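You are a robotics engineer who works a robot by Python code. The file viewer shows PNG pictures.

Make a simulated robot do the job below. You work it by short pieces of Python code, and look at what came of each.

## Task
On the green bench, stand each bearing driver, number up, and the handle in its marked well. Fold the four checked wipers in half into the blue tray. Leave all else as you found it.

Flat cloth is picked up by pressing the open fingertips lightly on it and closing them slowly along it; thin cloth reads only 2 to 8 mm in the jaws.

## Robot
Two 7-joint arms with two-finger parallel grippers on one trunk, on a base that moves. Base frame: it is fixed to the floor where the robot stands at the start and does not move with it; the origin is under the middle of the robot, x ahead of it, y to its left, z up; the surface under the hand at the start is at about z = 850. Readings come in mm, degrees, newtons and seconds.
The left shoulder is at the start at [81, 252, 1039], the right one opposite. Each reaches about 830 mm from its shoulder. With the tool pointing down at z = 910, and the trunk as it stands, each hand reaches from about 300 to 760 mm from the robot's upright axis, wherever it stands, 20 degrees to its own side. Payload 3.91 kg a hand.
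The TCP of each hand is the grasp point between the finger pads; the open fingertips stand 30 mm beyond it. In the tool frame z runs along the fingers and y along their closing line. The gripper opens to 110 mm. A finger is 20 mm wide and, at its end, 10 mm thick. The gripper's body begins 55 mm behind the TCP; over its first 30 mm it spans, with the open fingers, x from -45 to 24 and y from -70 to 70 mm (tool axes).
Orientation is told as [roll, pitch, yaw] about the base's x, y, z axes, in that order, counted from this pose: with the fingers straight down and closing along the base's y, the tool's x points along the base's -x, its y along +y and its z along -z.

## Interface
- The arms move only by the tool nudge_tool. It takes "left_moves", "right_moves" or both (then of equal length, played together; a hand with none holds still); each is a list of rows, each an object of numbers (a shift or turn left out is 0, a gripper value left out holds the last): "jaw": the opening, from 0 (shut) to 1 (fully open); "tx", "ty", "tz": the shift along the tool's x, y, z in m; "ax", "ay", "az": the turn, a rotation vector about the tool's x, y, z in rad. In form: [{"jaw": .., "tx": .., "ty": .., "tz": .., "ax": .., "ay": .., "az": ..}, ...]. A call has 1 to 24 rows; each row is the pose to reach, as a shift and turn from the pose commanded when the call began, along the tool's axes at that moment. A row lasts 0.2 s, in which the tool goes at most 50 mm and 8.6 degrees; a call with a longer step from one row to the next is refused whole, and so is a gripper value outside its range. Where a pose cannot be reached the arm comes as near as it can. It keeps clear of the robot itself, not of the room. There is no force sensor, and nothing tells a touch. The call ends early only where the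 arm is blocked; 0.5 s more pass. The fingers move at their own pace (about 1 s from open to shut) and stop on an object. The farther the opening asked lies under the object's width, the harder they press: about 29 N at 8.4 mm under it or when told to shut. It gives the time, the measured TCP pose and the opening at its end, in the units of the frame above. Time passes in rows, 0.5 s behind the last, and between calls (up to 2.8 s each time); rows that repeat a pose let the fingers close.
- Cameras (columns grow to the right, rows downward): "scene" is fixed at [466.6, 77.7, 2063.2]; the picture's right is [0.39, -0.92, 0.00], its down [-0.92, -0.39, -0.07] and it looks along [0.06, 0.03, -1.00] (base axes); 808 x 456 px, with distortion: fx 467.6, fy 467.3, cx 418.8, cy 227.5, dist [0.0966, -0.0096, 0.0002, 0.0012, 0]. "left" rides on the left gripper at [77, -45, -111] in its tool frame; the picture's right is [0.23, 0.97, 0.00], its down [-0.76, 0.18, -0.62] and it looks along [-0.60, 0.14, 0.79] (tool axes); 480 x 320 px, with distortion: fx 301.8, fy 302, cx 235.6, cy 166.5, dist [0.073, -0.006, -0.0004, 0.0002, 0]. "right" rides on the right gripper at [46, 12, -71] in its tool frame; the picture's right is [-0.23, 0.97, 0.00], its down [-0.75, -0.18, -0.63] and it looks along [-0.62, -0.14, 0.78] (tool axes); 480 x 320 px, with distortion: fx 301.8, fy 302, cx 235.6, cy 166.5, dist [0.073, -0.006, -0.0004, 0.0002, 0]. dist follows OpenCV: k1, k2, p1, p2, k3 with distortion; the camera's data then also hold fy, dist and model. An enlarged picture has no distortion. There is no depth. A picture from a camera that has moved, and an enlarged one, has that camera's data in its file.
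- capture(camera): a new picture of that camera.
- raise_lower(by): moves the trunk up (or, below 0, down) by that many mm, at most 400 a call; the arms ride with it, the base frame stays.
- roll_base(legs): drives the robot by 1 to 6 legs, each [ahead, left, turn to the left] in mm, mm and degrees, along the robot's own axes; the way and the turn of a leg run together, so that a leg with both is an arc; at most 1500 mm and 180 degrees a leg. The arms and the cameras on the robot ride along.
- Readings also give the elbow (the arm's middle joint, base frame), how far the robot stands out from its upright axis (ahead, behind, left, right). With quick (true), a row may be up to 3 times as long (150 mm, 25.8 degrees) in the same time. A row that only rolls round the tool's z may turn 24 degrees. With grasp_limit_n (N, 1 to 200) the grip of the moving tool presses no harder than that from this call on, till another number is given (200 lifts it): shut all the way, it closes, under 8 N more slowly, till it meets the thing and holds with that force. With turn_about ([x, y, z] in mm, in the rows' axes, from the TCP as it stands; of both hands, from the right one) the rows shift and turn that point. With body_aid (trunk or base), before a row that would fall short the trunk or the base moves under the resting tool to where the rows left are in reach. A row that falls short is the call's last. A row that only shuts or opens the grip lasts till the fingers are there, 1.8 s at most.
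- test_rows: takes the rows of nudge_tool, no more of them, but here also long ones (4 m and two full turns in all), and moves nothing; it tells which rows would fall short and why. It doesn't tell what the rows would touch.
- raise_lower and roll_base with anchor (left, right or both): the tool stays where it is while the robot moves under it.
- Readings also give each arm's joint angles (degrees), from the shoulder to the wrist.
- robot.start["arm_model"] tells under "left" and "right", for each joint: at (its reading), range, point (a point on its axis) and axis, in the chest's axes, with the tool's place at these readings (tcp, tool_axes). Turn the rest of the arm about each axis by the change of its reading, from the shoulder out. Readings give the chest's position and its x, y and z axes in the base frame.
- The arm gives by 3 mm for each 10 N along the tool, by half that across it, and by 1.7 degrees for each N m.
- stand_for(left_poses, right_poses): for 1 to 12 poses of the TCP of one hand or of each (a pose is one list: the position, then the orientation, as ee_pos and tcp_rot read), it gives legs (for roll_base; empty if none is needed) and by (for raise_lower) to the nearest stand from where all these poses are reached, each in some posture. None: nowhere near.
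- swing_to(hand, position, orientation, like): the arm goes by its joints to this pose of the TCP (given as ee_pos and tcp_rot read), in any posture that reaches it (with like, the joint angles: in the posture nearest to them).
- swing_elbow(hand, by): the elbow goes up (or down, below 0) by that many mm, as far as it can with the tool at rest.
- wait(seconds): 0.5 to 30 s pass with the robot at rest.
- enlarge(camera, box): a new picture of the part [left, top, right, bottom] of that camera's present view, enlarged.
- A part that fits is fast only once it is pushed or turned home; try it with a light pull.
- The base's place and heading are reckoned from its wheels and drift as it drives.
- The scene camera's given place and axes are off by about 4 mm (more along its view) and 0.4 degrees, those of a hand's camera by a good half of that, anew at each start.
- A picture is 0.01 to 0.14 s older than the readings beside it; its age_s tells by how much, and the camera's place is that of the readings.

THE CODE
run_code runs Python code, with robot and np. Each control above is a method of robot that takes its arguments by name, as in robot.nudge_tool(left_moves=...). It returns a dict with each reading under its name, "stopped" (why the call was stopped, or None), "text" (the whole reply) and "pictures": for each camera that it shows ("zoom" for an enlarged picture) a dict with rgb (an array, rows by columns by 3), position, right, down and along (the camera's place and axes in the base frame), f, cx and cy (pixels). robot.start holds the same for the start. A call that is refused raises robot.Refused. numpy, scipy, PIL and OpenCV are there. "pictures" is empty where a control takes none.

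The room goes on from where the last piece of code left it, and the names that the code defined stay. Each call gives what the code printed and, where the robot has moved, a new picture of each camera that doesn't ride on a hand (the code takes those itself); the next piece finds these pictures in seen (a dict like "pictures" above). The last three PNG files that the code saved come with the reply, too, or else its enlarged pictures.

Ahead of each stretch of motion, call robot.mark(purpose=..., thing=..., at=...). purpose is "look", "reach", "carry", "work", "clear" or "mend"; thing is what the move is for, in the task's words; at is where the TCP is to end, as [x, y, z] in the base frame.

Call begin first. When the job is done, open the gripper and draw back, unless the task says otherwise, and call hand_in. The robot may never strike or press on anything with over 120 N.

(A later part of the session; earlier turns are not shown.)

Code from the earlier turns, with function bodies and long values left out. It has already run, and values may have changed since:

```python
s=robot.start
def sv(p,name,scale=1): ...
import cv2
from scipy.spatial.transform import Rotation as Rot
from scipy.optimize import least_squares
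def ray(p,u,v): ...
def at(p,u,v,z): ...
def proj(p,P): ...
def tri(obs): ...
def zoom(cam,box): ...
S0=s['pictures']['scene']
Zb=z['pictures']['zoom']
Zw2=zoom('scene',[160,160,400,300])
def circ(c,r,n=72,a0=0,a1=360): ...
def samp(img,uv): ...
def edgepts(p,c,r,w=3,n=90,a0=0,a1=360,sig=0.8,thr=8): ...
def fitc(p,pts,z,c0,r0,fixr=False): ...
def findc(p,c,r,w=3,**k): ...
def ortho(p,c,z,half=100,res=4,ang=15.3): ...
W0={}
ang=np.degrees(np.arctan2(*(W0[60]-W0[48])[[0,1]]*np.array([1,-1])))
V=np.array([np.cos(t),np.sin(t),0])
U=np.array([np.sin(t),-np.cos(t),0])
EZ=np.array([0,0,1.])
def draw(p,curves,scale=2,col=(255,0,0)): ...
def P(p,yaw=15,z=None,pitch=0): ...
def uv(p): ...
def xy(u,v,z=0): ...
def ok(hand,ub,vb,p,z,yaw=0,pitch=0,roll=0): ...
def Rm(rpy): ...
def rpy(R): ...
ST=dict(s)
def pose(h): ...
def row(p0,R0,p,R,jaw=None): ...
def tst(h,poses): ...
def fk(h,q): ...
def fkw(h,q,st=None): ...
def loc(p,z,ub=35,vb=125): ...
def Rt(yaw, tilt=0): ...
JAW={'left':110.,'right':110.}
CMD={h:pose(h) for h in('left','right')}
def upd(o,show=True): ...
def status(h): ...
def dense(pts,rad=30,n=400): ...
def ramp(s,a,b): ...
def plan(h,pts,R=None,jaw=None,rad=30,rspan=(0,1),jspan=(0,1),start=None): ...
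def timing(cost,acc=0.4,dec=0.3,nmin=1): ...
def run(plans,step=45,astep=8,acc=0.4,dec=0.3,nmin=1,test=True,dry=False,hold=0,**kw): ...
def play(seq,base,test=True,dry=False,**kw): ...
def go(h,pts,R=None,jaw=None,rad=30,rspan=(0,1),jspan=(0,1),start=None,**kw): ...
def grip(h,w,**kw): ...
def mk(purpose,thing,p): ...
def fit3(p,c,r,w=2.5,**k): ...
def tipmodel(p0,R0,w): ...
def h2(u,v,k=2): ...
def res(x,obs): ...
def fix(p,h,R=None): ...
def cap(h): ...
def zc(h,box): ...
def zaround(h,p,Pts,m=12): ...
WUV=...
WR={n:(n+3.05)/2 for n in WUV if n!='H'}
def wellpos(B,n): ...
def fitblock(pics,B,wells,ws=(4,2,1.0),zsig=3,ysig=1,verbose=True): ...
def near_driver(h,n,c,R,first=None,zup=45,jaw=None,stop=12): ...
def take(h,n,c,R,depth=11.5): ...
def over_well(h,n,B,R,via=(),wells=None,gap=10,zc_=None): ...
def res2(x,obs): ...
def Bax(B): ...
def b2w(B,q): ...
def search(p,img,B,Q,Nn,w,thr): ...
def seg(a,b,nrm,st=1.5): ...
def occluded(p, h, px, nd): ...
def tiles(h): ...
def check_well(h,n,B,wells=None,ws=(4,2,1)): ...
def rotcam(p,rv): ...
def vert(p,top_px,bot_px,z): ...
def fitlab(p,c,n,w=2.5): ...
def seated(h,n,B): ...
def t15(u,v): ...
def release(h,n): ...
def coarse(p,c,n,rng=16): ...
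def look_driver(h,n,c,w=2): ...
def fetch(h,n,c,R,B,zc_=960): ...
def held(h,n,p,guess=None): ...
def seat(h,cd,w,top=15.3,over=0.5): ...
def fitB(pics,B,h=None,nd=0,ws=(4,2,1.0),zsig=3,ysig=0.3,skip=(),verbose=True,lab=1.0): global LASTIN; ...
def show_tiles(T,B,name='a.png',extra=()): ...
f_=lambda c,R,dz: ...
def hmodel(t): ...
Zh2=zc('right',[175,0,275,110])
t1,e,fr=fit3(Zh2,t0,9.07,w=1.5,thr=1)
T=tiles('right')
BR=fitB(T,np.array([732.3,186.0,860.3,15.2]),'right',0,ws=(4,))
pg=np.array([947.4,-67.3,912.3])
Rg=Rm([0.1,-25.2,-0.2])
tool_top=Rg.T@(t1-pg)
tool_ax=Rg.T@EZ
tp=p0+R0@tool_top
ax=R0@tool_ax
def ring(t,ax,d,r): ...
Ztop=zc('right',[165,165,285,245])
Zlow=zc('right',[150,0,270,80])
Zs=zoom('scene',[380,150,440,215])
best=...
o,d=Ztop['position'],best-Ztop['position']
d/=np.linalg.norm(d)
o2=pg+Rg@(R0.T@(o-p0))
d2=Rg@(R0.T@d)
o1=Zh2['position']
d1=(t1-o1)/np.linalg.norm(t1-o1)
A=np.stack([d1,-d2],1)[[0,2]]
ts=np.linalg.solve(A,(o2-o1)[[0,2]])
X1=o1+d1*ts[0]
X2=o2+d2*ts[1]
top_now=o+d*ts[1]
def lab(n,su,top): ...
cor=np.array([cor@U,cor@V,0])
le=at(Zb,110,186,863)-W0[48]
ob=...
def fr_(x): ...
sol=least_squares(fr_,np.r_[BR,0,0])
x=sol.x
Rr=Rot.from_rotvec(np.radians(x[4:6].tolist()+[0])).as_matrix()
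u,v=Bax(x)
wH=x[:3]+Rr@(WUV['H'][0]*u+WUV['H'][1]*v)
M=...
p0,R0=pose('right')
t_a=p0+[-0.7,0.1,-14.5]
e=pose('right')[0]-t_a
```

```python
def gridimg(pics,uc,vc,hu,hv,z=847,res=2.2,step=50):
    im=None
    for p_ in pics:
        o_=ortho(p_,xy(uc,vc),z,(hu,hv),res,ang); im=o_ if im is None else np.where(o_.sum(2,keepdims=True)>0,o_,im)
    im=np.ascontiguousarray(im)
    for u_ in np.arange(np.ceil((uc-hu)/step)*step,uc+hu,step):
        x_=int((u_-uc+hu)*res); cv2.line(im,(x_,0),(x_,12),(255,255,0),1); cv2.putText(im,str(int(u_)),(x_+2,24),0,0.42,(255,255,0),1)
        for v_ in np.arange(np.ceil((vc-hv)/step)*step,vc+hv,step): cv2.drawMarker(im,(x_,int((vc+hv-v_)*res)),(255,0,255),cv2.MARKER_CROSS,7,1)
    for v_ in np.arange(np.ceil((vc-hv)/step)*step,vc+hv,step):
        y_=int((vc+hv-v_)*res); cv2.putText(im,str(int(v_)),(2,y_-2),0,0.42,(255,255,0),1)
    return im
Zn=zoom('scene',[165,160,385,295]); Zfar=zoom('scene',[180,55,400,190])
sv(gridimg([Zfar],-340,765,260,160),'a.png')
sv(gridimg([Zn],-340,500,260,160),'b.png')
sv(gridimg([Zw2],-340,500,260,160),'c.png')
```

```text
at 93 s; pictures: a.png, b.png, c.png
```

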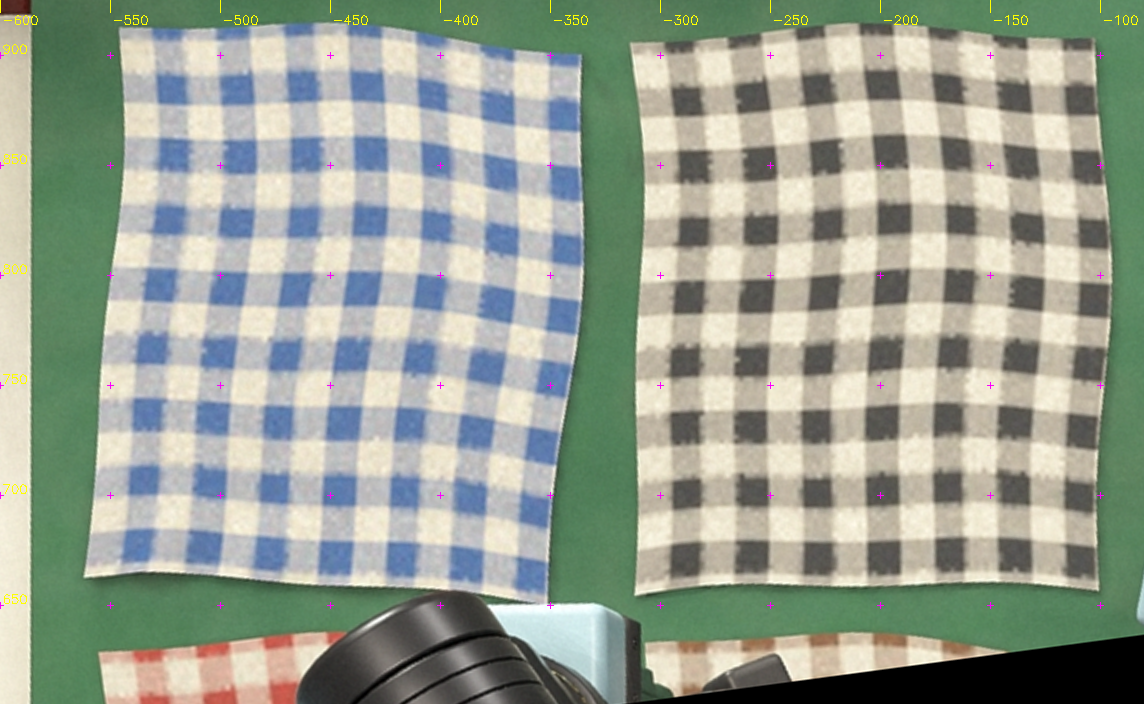

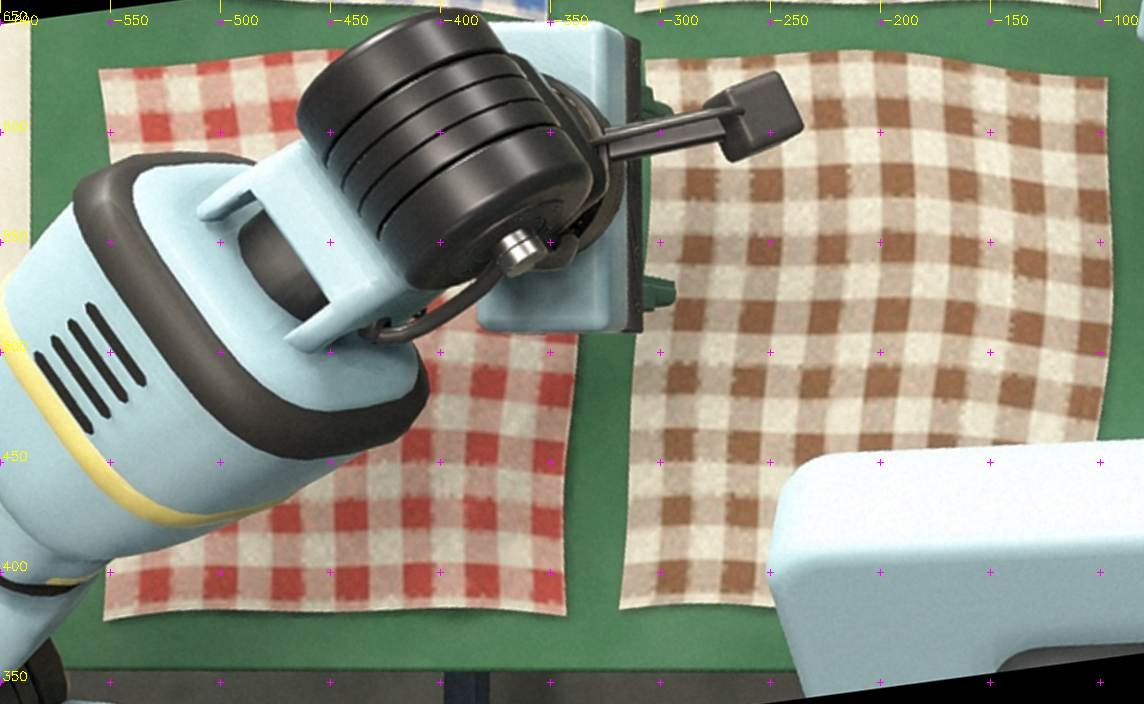

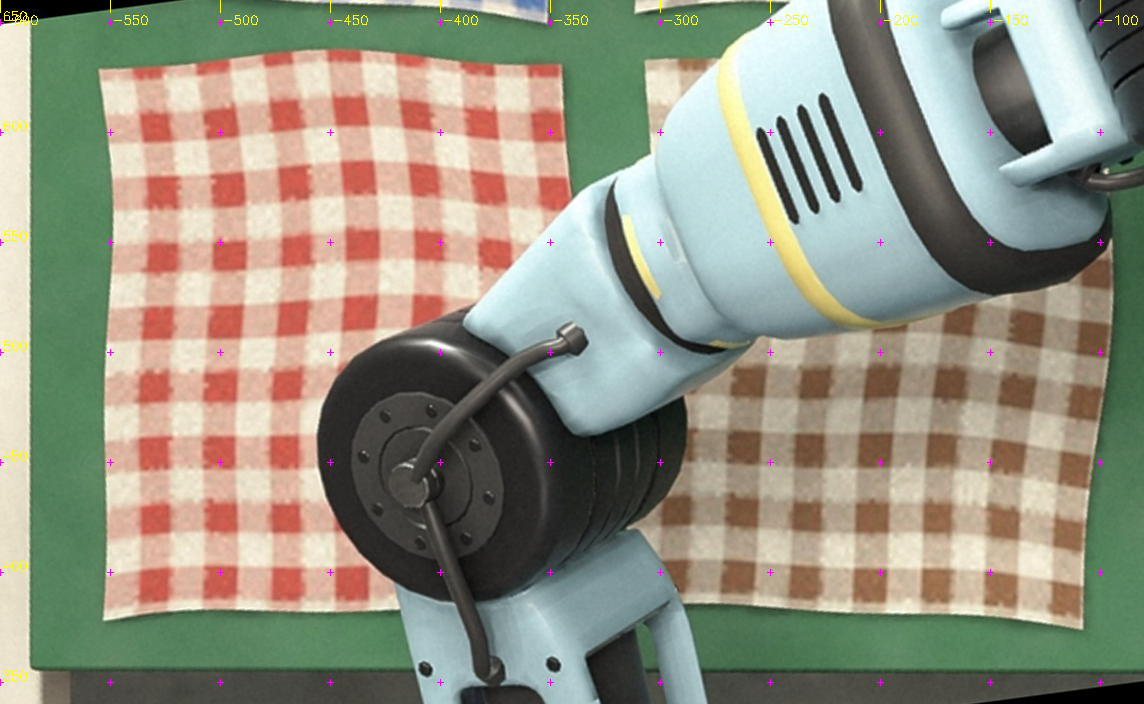

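```python
WP={'brown':((-283,509.5),(-124,501.5)),'red':((-523,506),(-366,507.5)),'black':((-282,783),(-123,783)),'blue':((-524,788),(-366,777))}
def tst2(seq):
    mv={}
    for h,q in seq.items():
        p0,R0=pose(h); mv[h+'_moves']=[row(p0,R0,p,R) for p,R in q]
    return robot.test_rows(**mv)['text']
def base_uv(): return uv(np.array(ST['robot x, y, heading'][:2]))
def shifted(u,v,z,ub,vb):
    b=base_uv(); return xy(u-ub+b[0],v-vb+b[1],z)
print(base_uv())
RLc,RRc=Rt(ang+90),Rt(ang-90)
def trial(pts,ub,vb,zs,RL=RLc,RR_=RRc):
    (ul,vl),(ur,vr)=pts
    return tst2({'left':[(shifted(ul,vl+dv,z,ub,vb),RL) for dv,z in zs],'right':[(shifted(ur,vr+dv,z,ub,vb),RR_) for dv,z in zs]})[:330]
b=base_uv()
print('brown here',trial(WP['brown'],b[0],b[1],[(0,960),(0,880),(0,1000),(30,1060)]))
for ub,vb in ((-100,121),(-200,121),(-200,150)):
    print('brown',ub,vb,trial(WP['brown'],ub,vb,[(0,960),(0,880),(0,1000),(30,1060)]))
for ub,vb in ((-200,150),(-200,180),(-150,180)):
    print('black',ub,vb,trial(WP['black'],ub,vb,[(0,960),(0,880),(0,1000),(0,1060)]))
```

```text
[ 29.42 121.75]
brown here right hand would fall short: row 1, 2, 3, 4 (row 1: the arm would meet the robot's body; short by 42.0 mm and 16.0 degrees; the last pose is in reach with the trunk moved by 150.0 mm; with body_aid the robot looks for a place from which the rows are in reach)
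brown -100 121 every row is in reach
brown -200 121 every row is in reach
brown -200 150 every row is in reach
black -200 150 every row is in reach
black -200 180 every row is in reach
black -150 180 every row is in reach
at 93 s; pictures: scene
```

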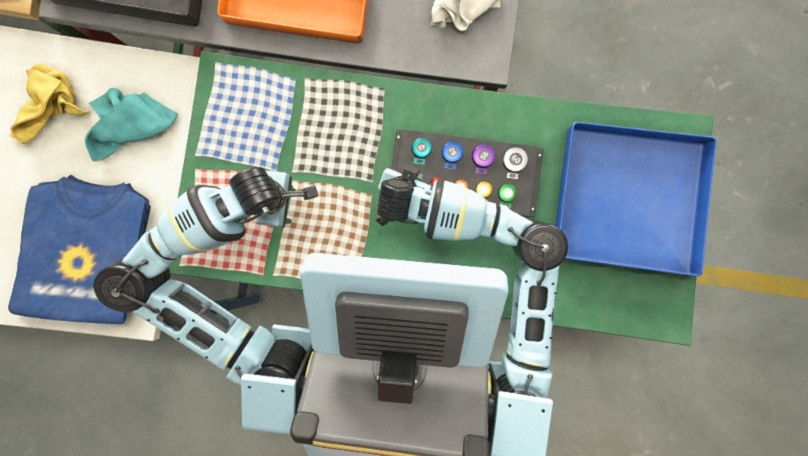

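```python
p0,R0=pose('right'); end=xy(55,520,985)
mk('clear','handle',end)
grip('right',52)
p0,R0=pose('right')
pl=plan('right',[p0-45*R0[:,2]+[-22,0,0],end],Rt(ang-92.5),rad=30,rspan=(0.3,1))
run({'right':pl}); status('right')
mk('reach','brown wiper',xy(-124,501,880))
o=upd(robot.roll_base(legs=[[0,170,0]],anchor='left')); print(o['text'])
print(uv(pose('left')[0]),uv(pose('right')[0]),base_uv())
sv(cap('left'),'a.png',2); sv(cap('right'),'b.png',2); sv(zoom('scene',[380,120,550,225]),'c.png')
```

```text
t 93.5 right [643.2, 173.2, 921.8] [-0.2, -24.9, 0.3] w 52.1 q [132.2, 4.6, -90.2, 90.3, -106.1, 95.0, -80.6] chest [191.7, 15.9, 1048.9]
t 96.6 right [515.2, 82.9, 983.8] [0.0, 0.1, -77.5] w 52.1 q [140.2, 18.0, -83.0, 111.0, -70.9, 95.2, 7.5] chest [191.5, 15.6, 1050.0]
t: 100.6
left_ee_pos: [467.6, 412.7, 998.2]
left_tcp_rot: [-0.1, -0.1, 105.2]
left_gripper_width: 59.7
left_joint angles: [149.7, 36.8, -93.6, 113.6, -66.2, 92.8, -13.3]
left_elbow: [297.1, 667.9, 1161.1]
right_ee_pos: [470.1, 252.1, 983.8]
right_tcp_rot: [0.0, 0.1, -77.2]
right_gripper_width: 52.1
right_joint angles: [140.3, 17.9, -82.9, 110.8, -70.8, 95.4, 7.3]
right_elbow: [548.0, -43.9, 1134.9]
trunk travel left (down, up): [-299.0, 215.0]
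robot x, y, heading: [82.3, 167.2, 15.1]
stands out: [490.0, 320.0, 490.0, 380.0]
chest position: [146.1, 184.0, 1048.7]
chest axes: [[0.803, 0.2191, -0.5543], [-0.263, 0.9648, 0.0003], [0.5349, 0.1456, 0.8323]]
[-275.34  559.6 ] [-119.73  519.82] [-139.7   123.34]
at 101 s; pictures: scene, a.png, b.png, c.png
```

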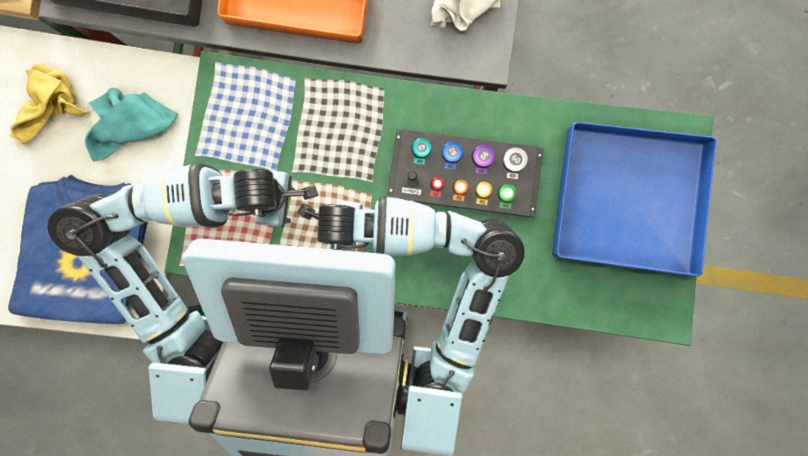

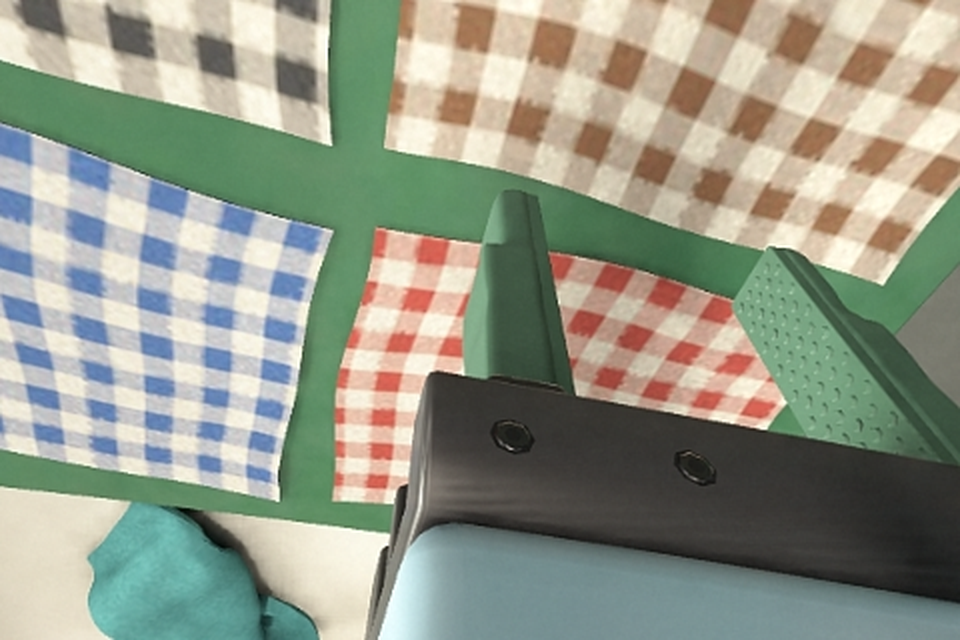

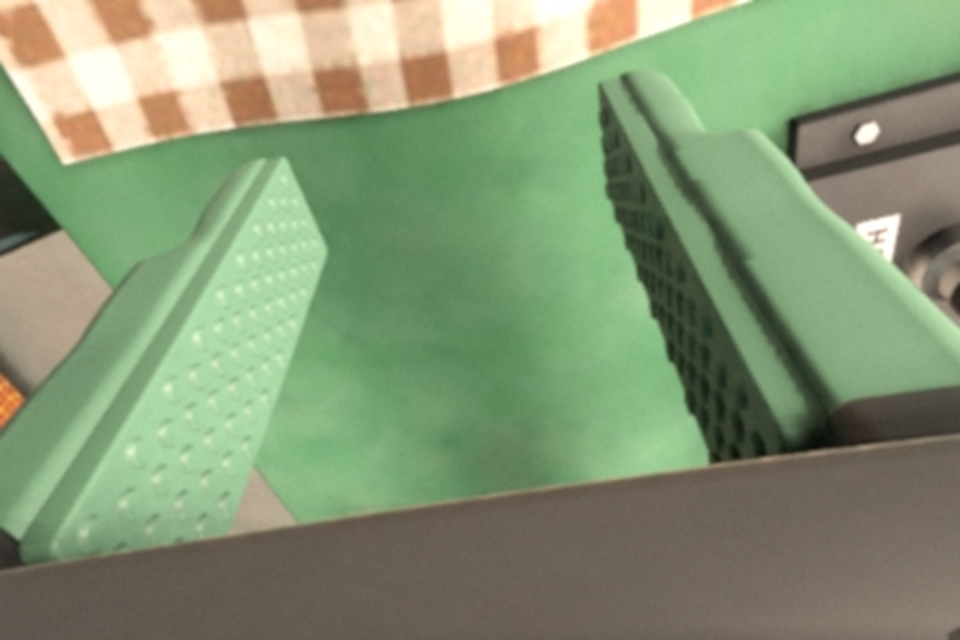

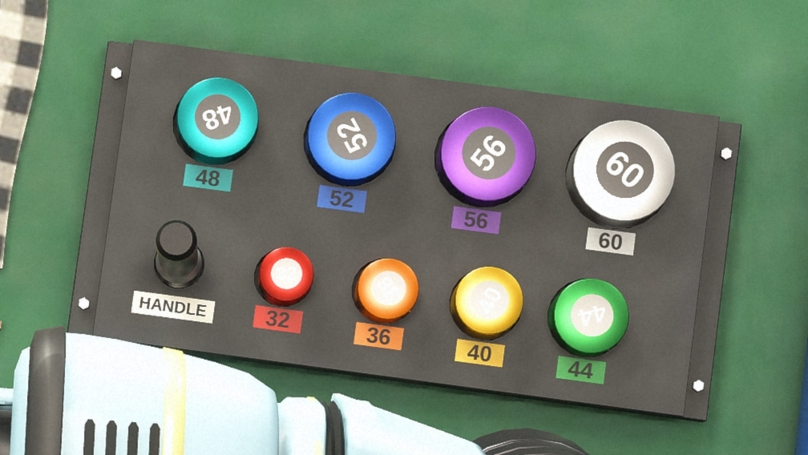

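```python
def reg(p,pairs,z0=850,zs=10):
    def f(x):
        return np.r_[np.concatenate([uv(at(p,*h2(*px),x[2]))-np.array(q)-x[:2] for px,q in pairs]),(x[2]-z0)/zs]
    so=least_squares(f,[0,0,z0]); print('offset u,v and z',so.x,'res',so.fun.round(1)); return so.x
pl_=cap('left'); pr_=cap('right')
OL=reg(pl_,[((385,148),(-307,633)),((884,285),(-318,384)),((331,146),(-311,654)),((333,231),(-351,651)),((375,228),(-345,630)),((279,500),(-562,663)),((333,501),(-555,629))])
fl=uv(at(Zb,84,187,853)); 
ORr=reg(pr_,[((65,165),(-108,374))],846,0.1)
a_=gridimg([pl_],-300,510,120,150,z=OL[2],res=2.5); b_=gridimg([pr_],-110,510,120,150,z=846,res=2.5)
sv(np.hstack([a_,b_]),'a.png')
```

```text
offset u,v and z [ -4.43   3.71 852.78] res [ 1.1 -1.7 -0.5  1.5  0.4 -0.4  0.1 -1.8  0.4  0.4 -0.7  1.6 -0.8  0.5  0.3]
offset u,v and z [ -2.9   -0.73 846.  ] res [ 0. -0.  0.]
at 101 s; pictures: a.png
```

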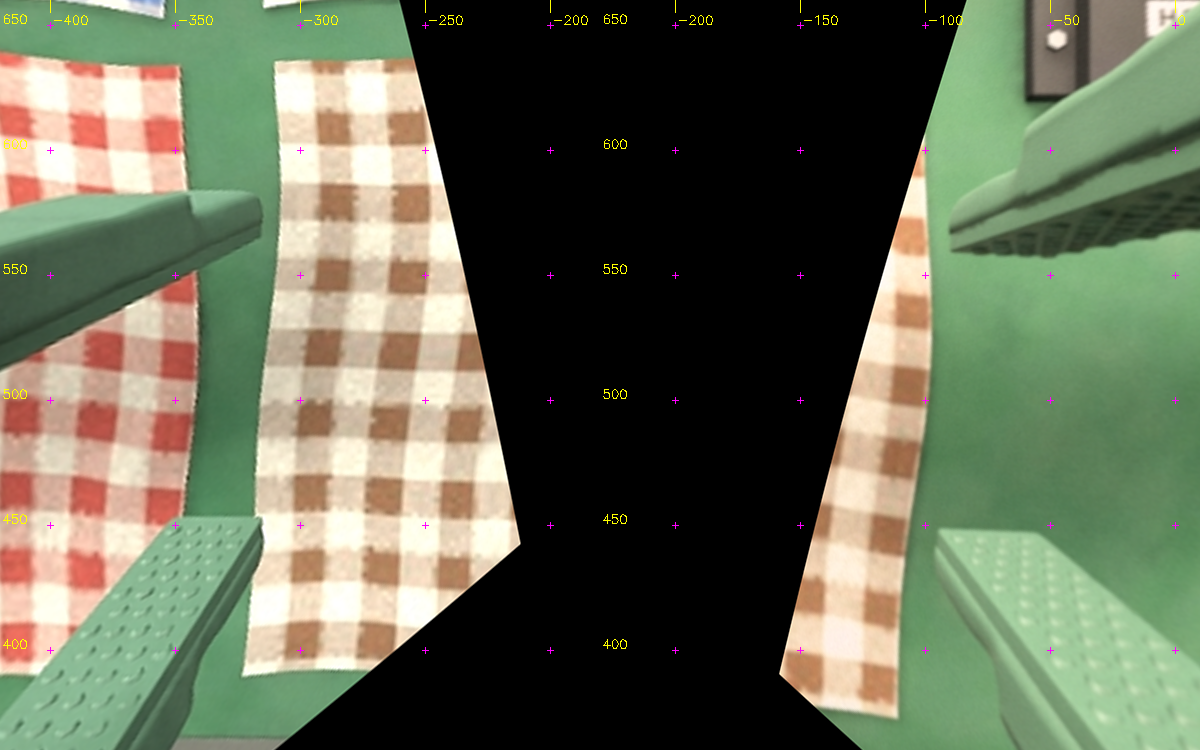

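```python
def both(tl,tr,RL=None,RR_=None,jaw=None,vial=(),viar=(),cmd=False,rad=30,rspan=(0,1),jspan=(0,1),**kw):
    o=run({'left':plan('left',list(vial)+[tl],RL,jaw,rad,rspan,jspan,start=CMD['left'] if cmd else None),
           'right':plan('right',list(viar)+[tr],RR_,jaw,rad,rspan,jspan,start=CMD['right'] if cmd else None)},**kw)
    if o:
        for h,t_ in (('left',tl),('right',tr)):
            p_=pose(h)[0]; print(h,'uv',uv(p_),'z',p_[2],'err',p_-t_,ST[h+'_tcp_rot'],'w',ST[h+'_gripper_width'],'q',ST[h+'_joint angles'])
    return o
_play=play
def play(seq,base,test=True,dry=False,**kw):
    # jaw orders change by at least 4 mm, or not at all
    seq2={}
    for h,q in seq.items():
        cur=JAW[h]; out=[]; last=q[-1][2]
        for i,(p,R,j) in enumerate(q):
            if j is not None:
                if abs(j-last)<4: j=last
                if abs(j-cur)>=4 or (j==last and abs(j-cur)>=3): cur=j
                j=cur
            out.append((p,R,j))
        seq2[h]=out
    return _play(seq2,base,test,dry,**kw)
pL=xy(-287,513.5,890); pR_=xy(-127,500.5,886.5); ya=ang-3.5
RLc,RRc=Rt(ya+90),Rt(ya-90)
mk('reach','brown wiper',pL-[0,0,7])
both(pL,pR_,RLc,RRc,jaw=60,vial=[pL+[0,0,35]],viar=[pR_+[0,0,35]],rspan=(0,0.7),jspan=(0,0.5),dec=0.22)
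a0,b0=pose('left')[0],pose('right')[0]
both(a0-[0,0,8],b0-[0,0,8],nmin=3)
sv(cap('left'),'a.png',2); sv(cap('right'),'b.png',2)
```

```text
left uv [-286.85  517.34] z 893.4 err [3.75 0.87 3.4 ] [2.4, 1.0, 104.0] w 59.7 q [140.3, 41.8, -99.5, 127.3, -76.6, 83.2, -7.6]
right uv [-127.39  495.48] z 882.9 err [-4.95 -0.94 -3.6 ] [2.4, -1.6, -75.1] w 60.4 q [132.5, 15.5, -91.7, 119.5, -84.1, 88.5, 14.0]
left uv [-286.33  517.72] z 886.4 err [ 0.5 -0.4  1. ] [2.4, 1.5, 104.1] w 59.7 q [139.3, 41.9, -99.8, 127.5, -77.7, 82.4, -7.5]
right uv [-127.74  494.95] z 879.7 err [-0.6  0.2  4.8] [1.7, -2.1, -74.9] w 59.7 q [132.1, 15.2, -91.9, 118.9, -83.9, 88.8, 13.5]
at 103 s; pictures: scene, a.png, b.png
```

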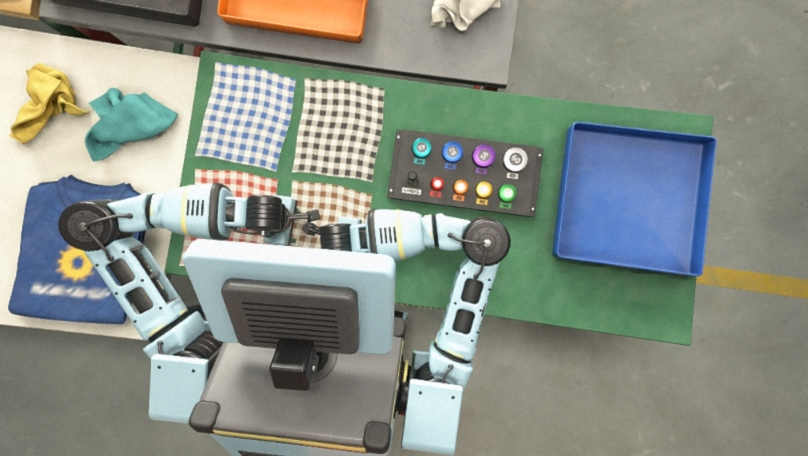

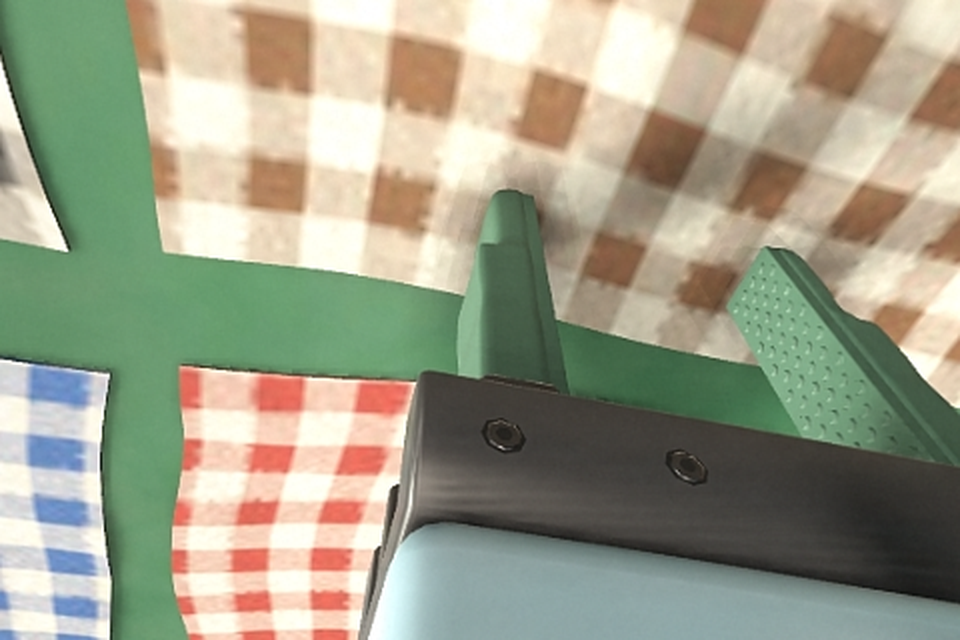

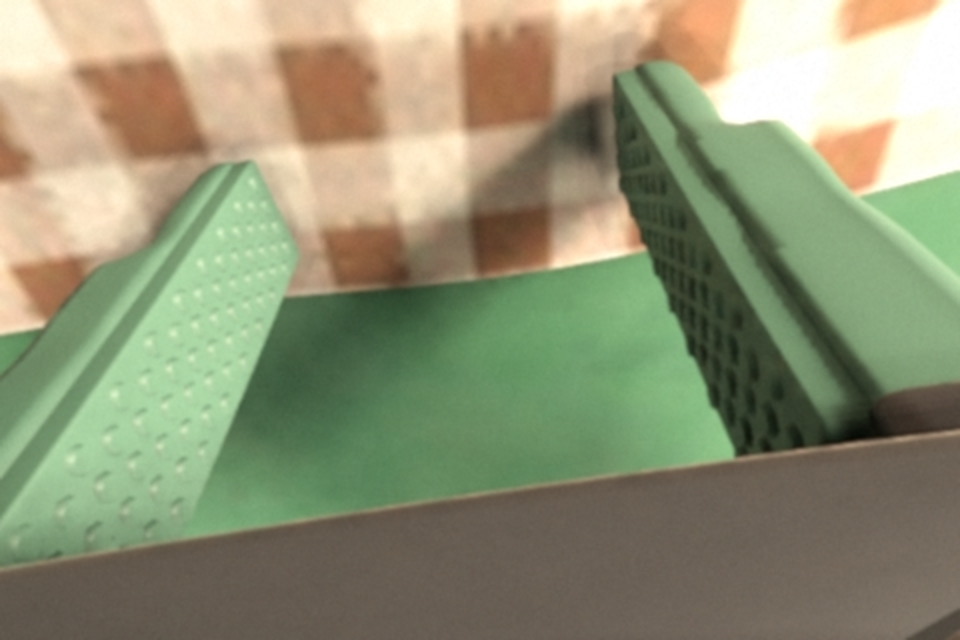

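```python
Zx=zoom('scene',[250,185,370,255]); sv(Zx,'a.png',1.5)
print(CMD['left'][0],CMD['right'][0])
for h in('left','right'):
    c_=robot.capture(camera=h)['pictures'][h]; print(h,uv(c_['position']),c_['position'][2],proj(Zx,c_['position'])*1.5)
sv(Zn,'b.png',1.5)
```

```text
[423.8 412.7 885.4] [444.6 253.1 874.9]
left [-215.    577.58] 996.8 [[612.27 131.36]]
right [-174.86  507.68] 949.9 [[776.35 459.88]]
at 103 s; pictures: a.png, b.png
```

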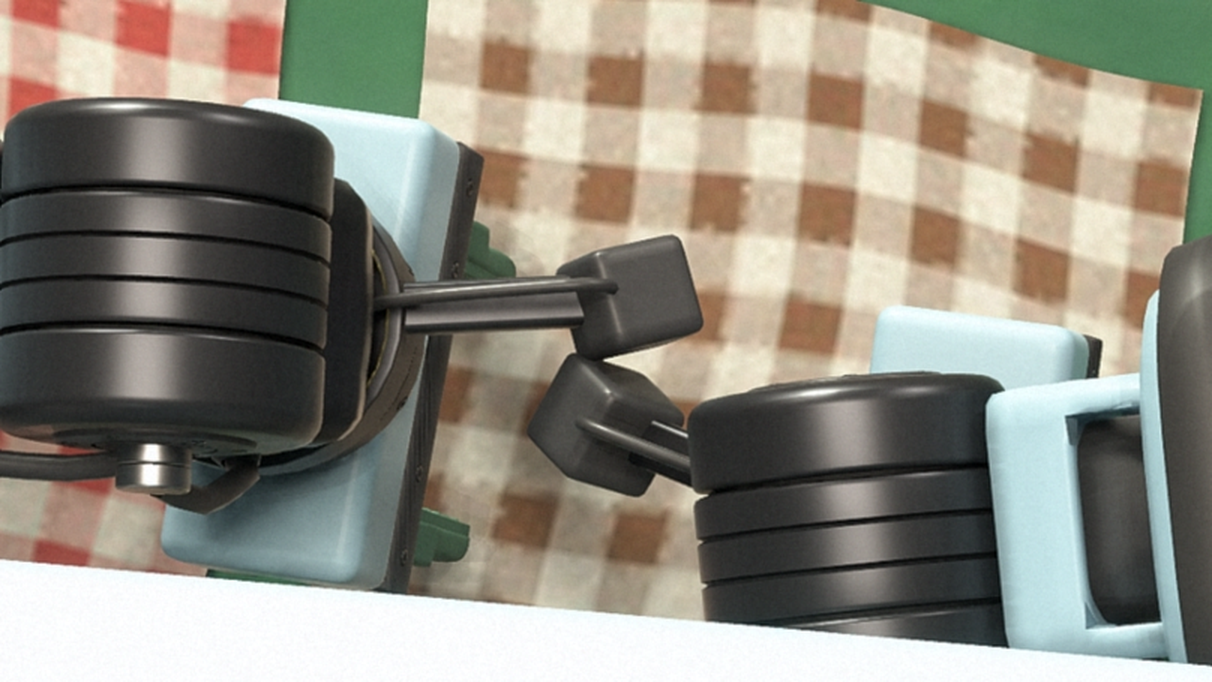

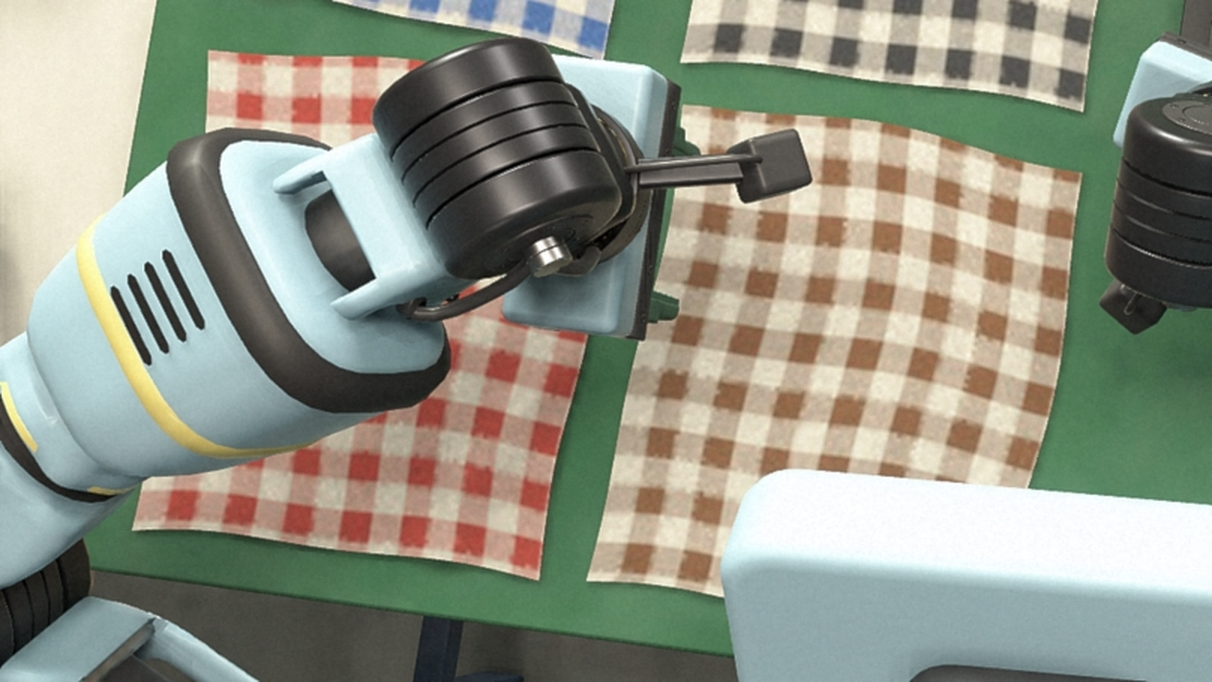

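```python
def tooltri(obs):
    A=np.zeros((3,3));b=np.zeros(3);L=[]
    for p_,px,pp,rr in obs:
        o,d=ray(p_,*px); o=o+[-3,4,2]; R_=Rm(rr); o=R_.T@(o-np.array(pp)); d=R_.T@d; M=np.eye(3)-np.outer(d,d);A+=M;b+=M@o;L.append((o,d))
    X=np.linalg.solve(A,b); return X,[round(float(np.linalg.norm(np.cross(X-o,d))),1) for o,d in L]
HR,e1=tooltri([(S0,(628,339),[559.2,-429.0,911.6],[0.1,-0.1,-15.0]),(S0,(561,317),[543.0,-285.8,912.6],[-0.2,0,-15.2]),(S0,(672,336),[599.9,-511.9,910.7],[0.2,-0.1,-15.3]),(Zx,t15(606,423),ST['right_ee_pos'],ST['right_tcp_rot'])])
HL,e2=tooltri([(Zw2,t15(1103,353),s['left_ee_pos'],s['left_tcp_rot']),(S0,(445,273),[521.1,74.6,915.4],[-0.1,-0.1,29.6]),(Zx,t15(632,296),ST['left_ee_pos'],ST['left_tcp_rot']),(Zn,t15(773,166),[468.9,408.5,998.4],[-0.2,0.3,105.2]),(S0,(443,160),[736.4,183.3,920.9],[0.1,0.2,45.3]),(S0,(463,333),[418.4,-5.2,949.9],[0,-0.2,29.8])])
print(HL,e2,HR,e1)
def hd(pl,Rl,pr,Rr):
    d=(pl+Rl@HL)-(pr+Rr@HR); return np.r_[uv(d),d[2],np.linalg.norm(d)]
print('now',hd(*pose('left'),*pose('right')))
print('asked',hd(pL,RLc,pR_,RRc))
def RC(h,ya,out=0,twist=0,lean=0):
    # out: wrist leans to its own side; lean: fingers point away from the robot
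    R=Rt(ya+(90 if h=='left' else -90)+twist,-out)
    t=np.radians(ya); u=np.array([np.sin(t),-np.cos(t),0])
    return Rot.from_rotvec(np.radians(lean)*u).as_matrix()@R
print(uv(RC('left',ya,8)[:,2]),uv(RC('right',ya,8)[:,2]),uv(RC('left',ya,0,0,20)[:,2]))
for out,tw,sp in ((0,8,0),(10,0,0),(6,4,8),(8,4,8),(6,6,8),(12,0,8),(8,6,8)):
    Rl,Rr=RC('left',ya,out,tw),RC('right',ya,out,tw)
    print(out,tw,sp,hd(pL-U*sp/2-30*Rl[:,2],Rl,pR_+U*sp/2-30*Rr[:,2],Rr))
```

```text
[  80.1   -16.97 -116.07] [1.1, 2.8, 0.7, 2.5, 5.2, 3.6] [  80.8    15.51 -116.64] [2.1, 1.1, 0.8, 0.8]
now [ 3.89 30.82 10.   32.63]
asked [0.69 4.64 2.92 5.53]
[ 0.14 -0.01] [-0.14  0.01] [0.02 0.34]
0 8 0 [ 0.29 27.08  2.92 27.24]
10 0 0 [-52.49   7.89   2.81  53.15]
6 4 8 [-38.6   15.59   2.85  41.73]
8 4 8 [-49.42  15.5    2.83  51.87]
6 6 8 [-38.77  20.11   2.85  43.76]
12 0 8 [-71.57   8.57   2.79  72.13]
8 6 8 [-49.58  19.64   2.83  53.4 ]
at 103 s; pictures: none, as the robot has not moved
```

```python
CMD['left']=(pL-[0,0,8],RLc); CMD['right']=(pR_-[0,0,8],RRc)
OUT=12
def tcp(tip,R): return np.array(tip)-30*R[:,2]
tipL=xy(-286,513.5,853+9); tipR=xy(-128,500.5,849.5+9)
steps=[(0,4,-7),(0,10,-2),(4,11,2),(9,7,3),(12,2,1),(12,0,0)]
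seq={'left':[],'right':[]}
for out,tw,dz in steps:
    for h,t_ in(('left',tipL),('right',tipR)):
        R=RC(h,ya,out,tw); seq[h].append((tcp(t_+[0,0,dz],R),R,None))
    print(hd(*seq['left'][-1][:2],*seq['right'][-1][:2]))
mk('mend','brown wiper',seq['left'][-1][0])
play(seq,dict(CMD))
for h in seq: print(h,pose(h)[0]-seq[h][-1][0],ST[h+'_tcp_rot'],rpy(seq[h][-1][1]))
sv(zoom('scene',[250,185,370,255]),'c.png',1.3)
pl_=cap('left'); pr_=cap('right')
a_=gridimg([pl_],-290,510,80,100,z=853,res=3.5); b_=gridimg([pr_],-120,510,80,100,z=847,res=3.5)
sv(np.hstack([a_,b_]),'a.png')
```

```text
[ 2.88 15.87  2.92 16.39]
[ 1.7  32.67  2.92 32.84]
[-19.3   32.74   2.88  38.11]
[-45.17  21.37   2.82  50.05]
[-61.47  11.94   2.79  62.68]
[-61.57   8.57   2.79  62.22]
left [-0.15 -0.18 -0.04] [-0.2, 12.1, 101.8] [ -0.    12.   101.73]
right [-0.45  0.4  -0.04] [0.0, 11.8, -78.3] [  0.    12.   -78.27]
at 105 s; pictures: scene, c.png, a.png
```

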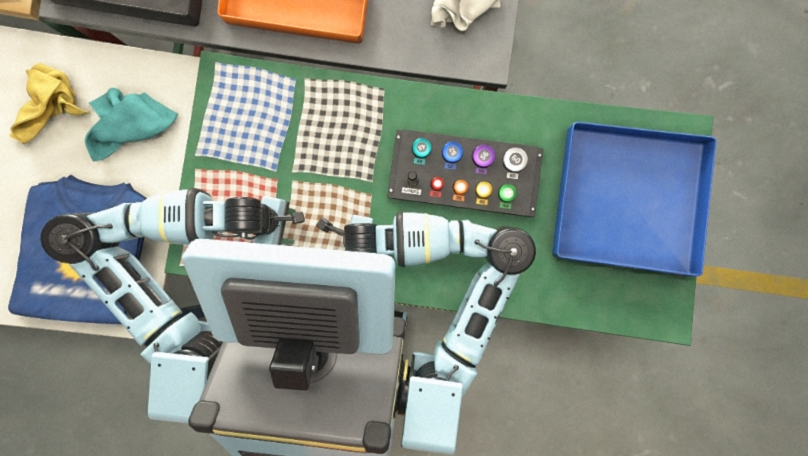

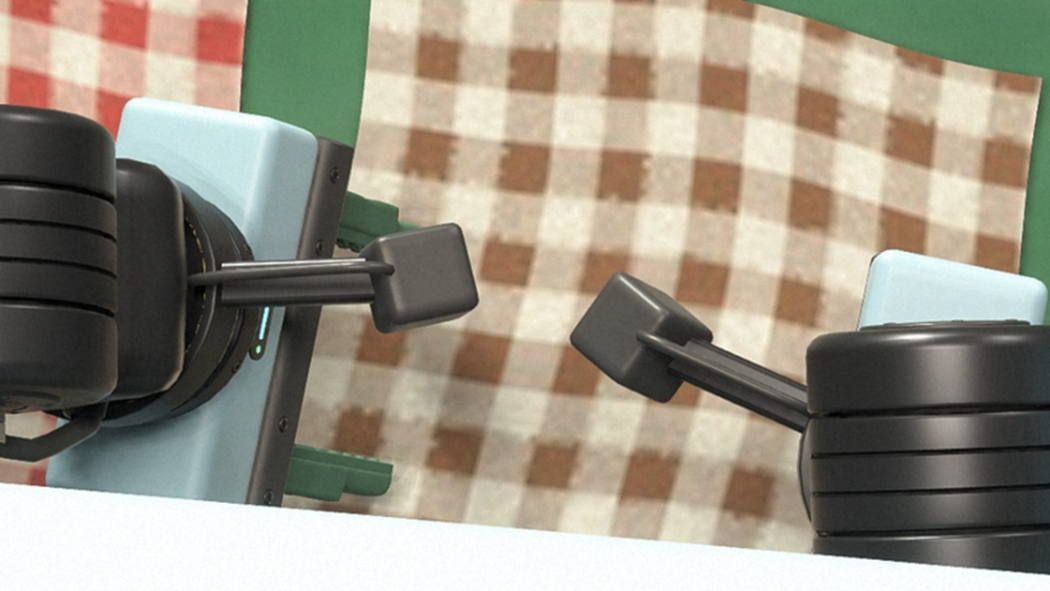

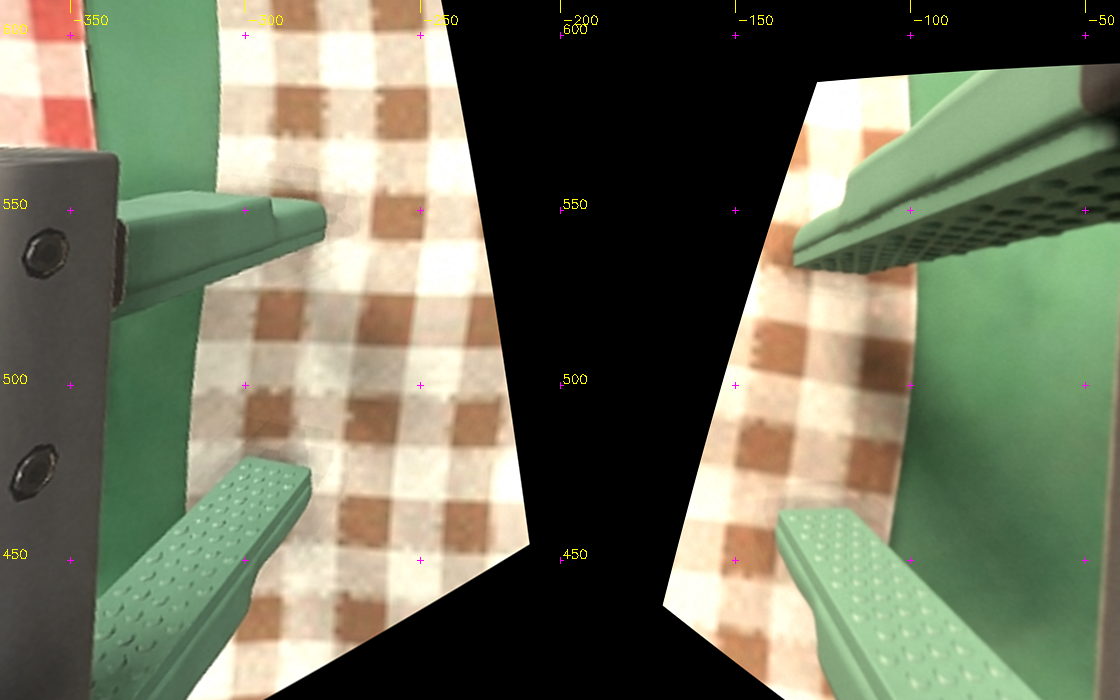

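```python
RLc,RRc=RC('left',ya,OUT),RC('right',ya,OUT)
tl=tcp(xy(-286,512.7,853),RLc); tr=tcp(xy(-128,502.2,848.5),RRc)
mk('reach','brown wiper',tl)
both(tl,tr,cmd=True,nmin=3)
```

```text
left uv [-292.05  513.47] z 884.8 err [ 0.42 -0.07  2.46] [-0.4, 12.0, 101.8] w 60.1 q [136.3, 50.5, -97.6, 131.9, -80.2, 74.5, -13.1]
right uv [-122.35  501.05] z 879.7 err [-0.89  0.36  1.86] [0.0, 11.8, -78.3] w 60.1 q [128.2, 24.7, -89.3, 124.1, -87.7, 78.3, 13.2]
at 105 s; pictures: scene
```

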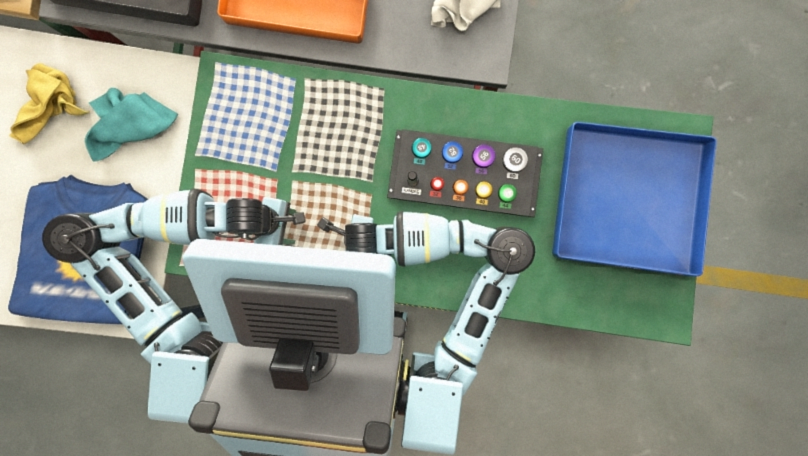

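```python
def pinch(n=12):
    w0=JAW['left']; js=list(np.linspace(w0,0,n+1)[1:])+[0]
    rows=[dict(jaw=float(j/110)) for j in js]
    o=upd(robot.nudge_tool(left_moves=rows,right_moves=rows)); JAW['left']=JAW['right']=0
    for h in('left','right'): print(h,pose(h)[0]-CMD[h][0],ST[h+'_tcp_rot'],'w',ST[h+'_gripper_width'])
def views(box=None):
    sv(np.hstack([cv2.resize(cap(h)['rgb'],None,fx=1.6,fy=1.6,interpolation=cv2.INTER_CUBIC) for h in('left','right')]),'a.png')
    if box: sv(zoom('scene',box),'b.png',1.3)
mk('work','brown wiper',tl)
pinch(); views([230,165,400,275])
```

```text
left [ 0.92 -0.57  2.66] [-0.1, 12.4, 102.0] w 8.9
right [-1.39  0.76  1.76] [0.3, 11.9, -78.0] w 5.0
at 115 s; pictures: scene, a.png, b.png
```

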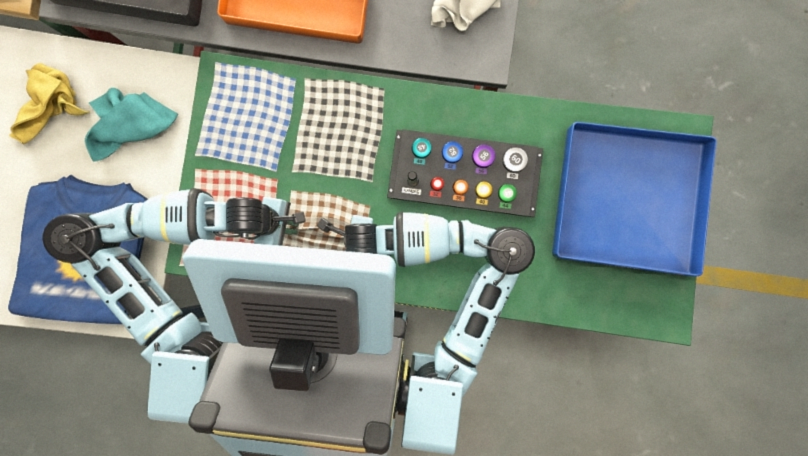

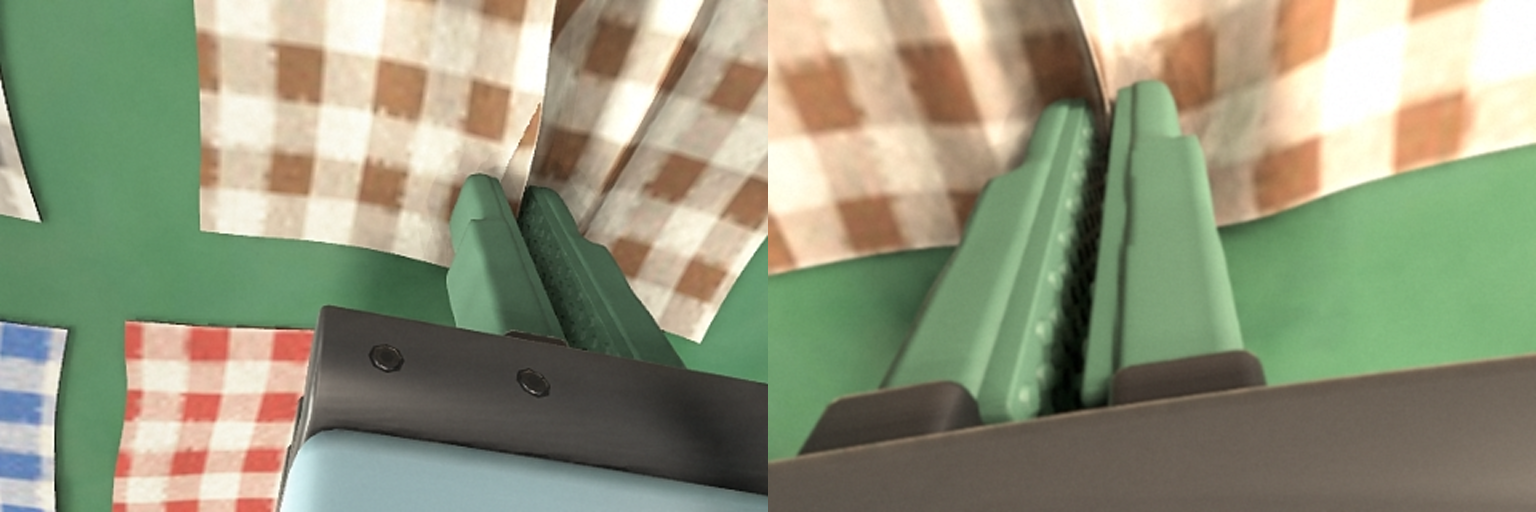

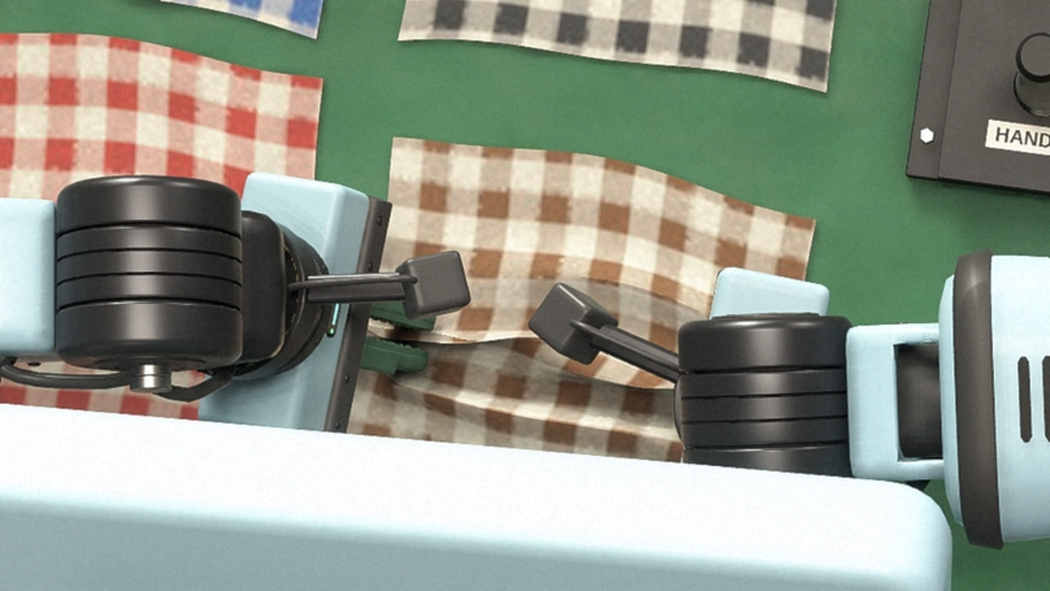

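```python
def pair(uc,vc,z,ya_=None,sp=158,lean=0,dzl=2.5):
    ya_=ang if ya_ is None else ya_; t=np.radians(ya_); u=np.array([np.sin(t),-np.cos(t),0]); c=xy(uc,vc,z); out={}
    for h,sg in(('left',-1),('right',1)):
        R=RC(h,ya_,OUT,0,lean); out[h]=(tcp(c+sg*u*sp/2-sg*dzl*EZ,R),R)
    return out
SP=np.linalg.norm((tl+30*RLc[:,2]-tr-30*RRc[:,2])[:2]); print(SP)
q=pair(-195,540,1025,sp=SP)
mk('carry','brown wiper',q['left'][0])
both(q['left'][0],q['right'][0],q['left'][1],q['right'][1],vial=[tl+[0,0,110]],viar=[tr+[0,0,110]],cmd=True,rad=50,rspan=(0.5,1),step=30)
views([230,140,420,275])
```

```text
158.3485080447555
left uv [-280.43  540.16] z 1057.3 err [0.15 0.06 0.46] [0.2, 11.9, 105.0] w 3.0 q [152.6, 43.4, -86.8, 113.9, -57.5, 90.5, -15.7]
right uv [-110.61  539.62] z 1051.5 err [-0.63  0.88 -0.34] [-0.2, 12.0, -75.0] w 2.3 q [141.0, 23.7, -74.1, 106.8, -66.9, 94.3, -1.0]
at 118 s; pictures: scene, a.png, b.png
```

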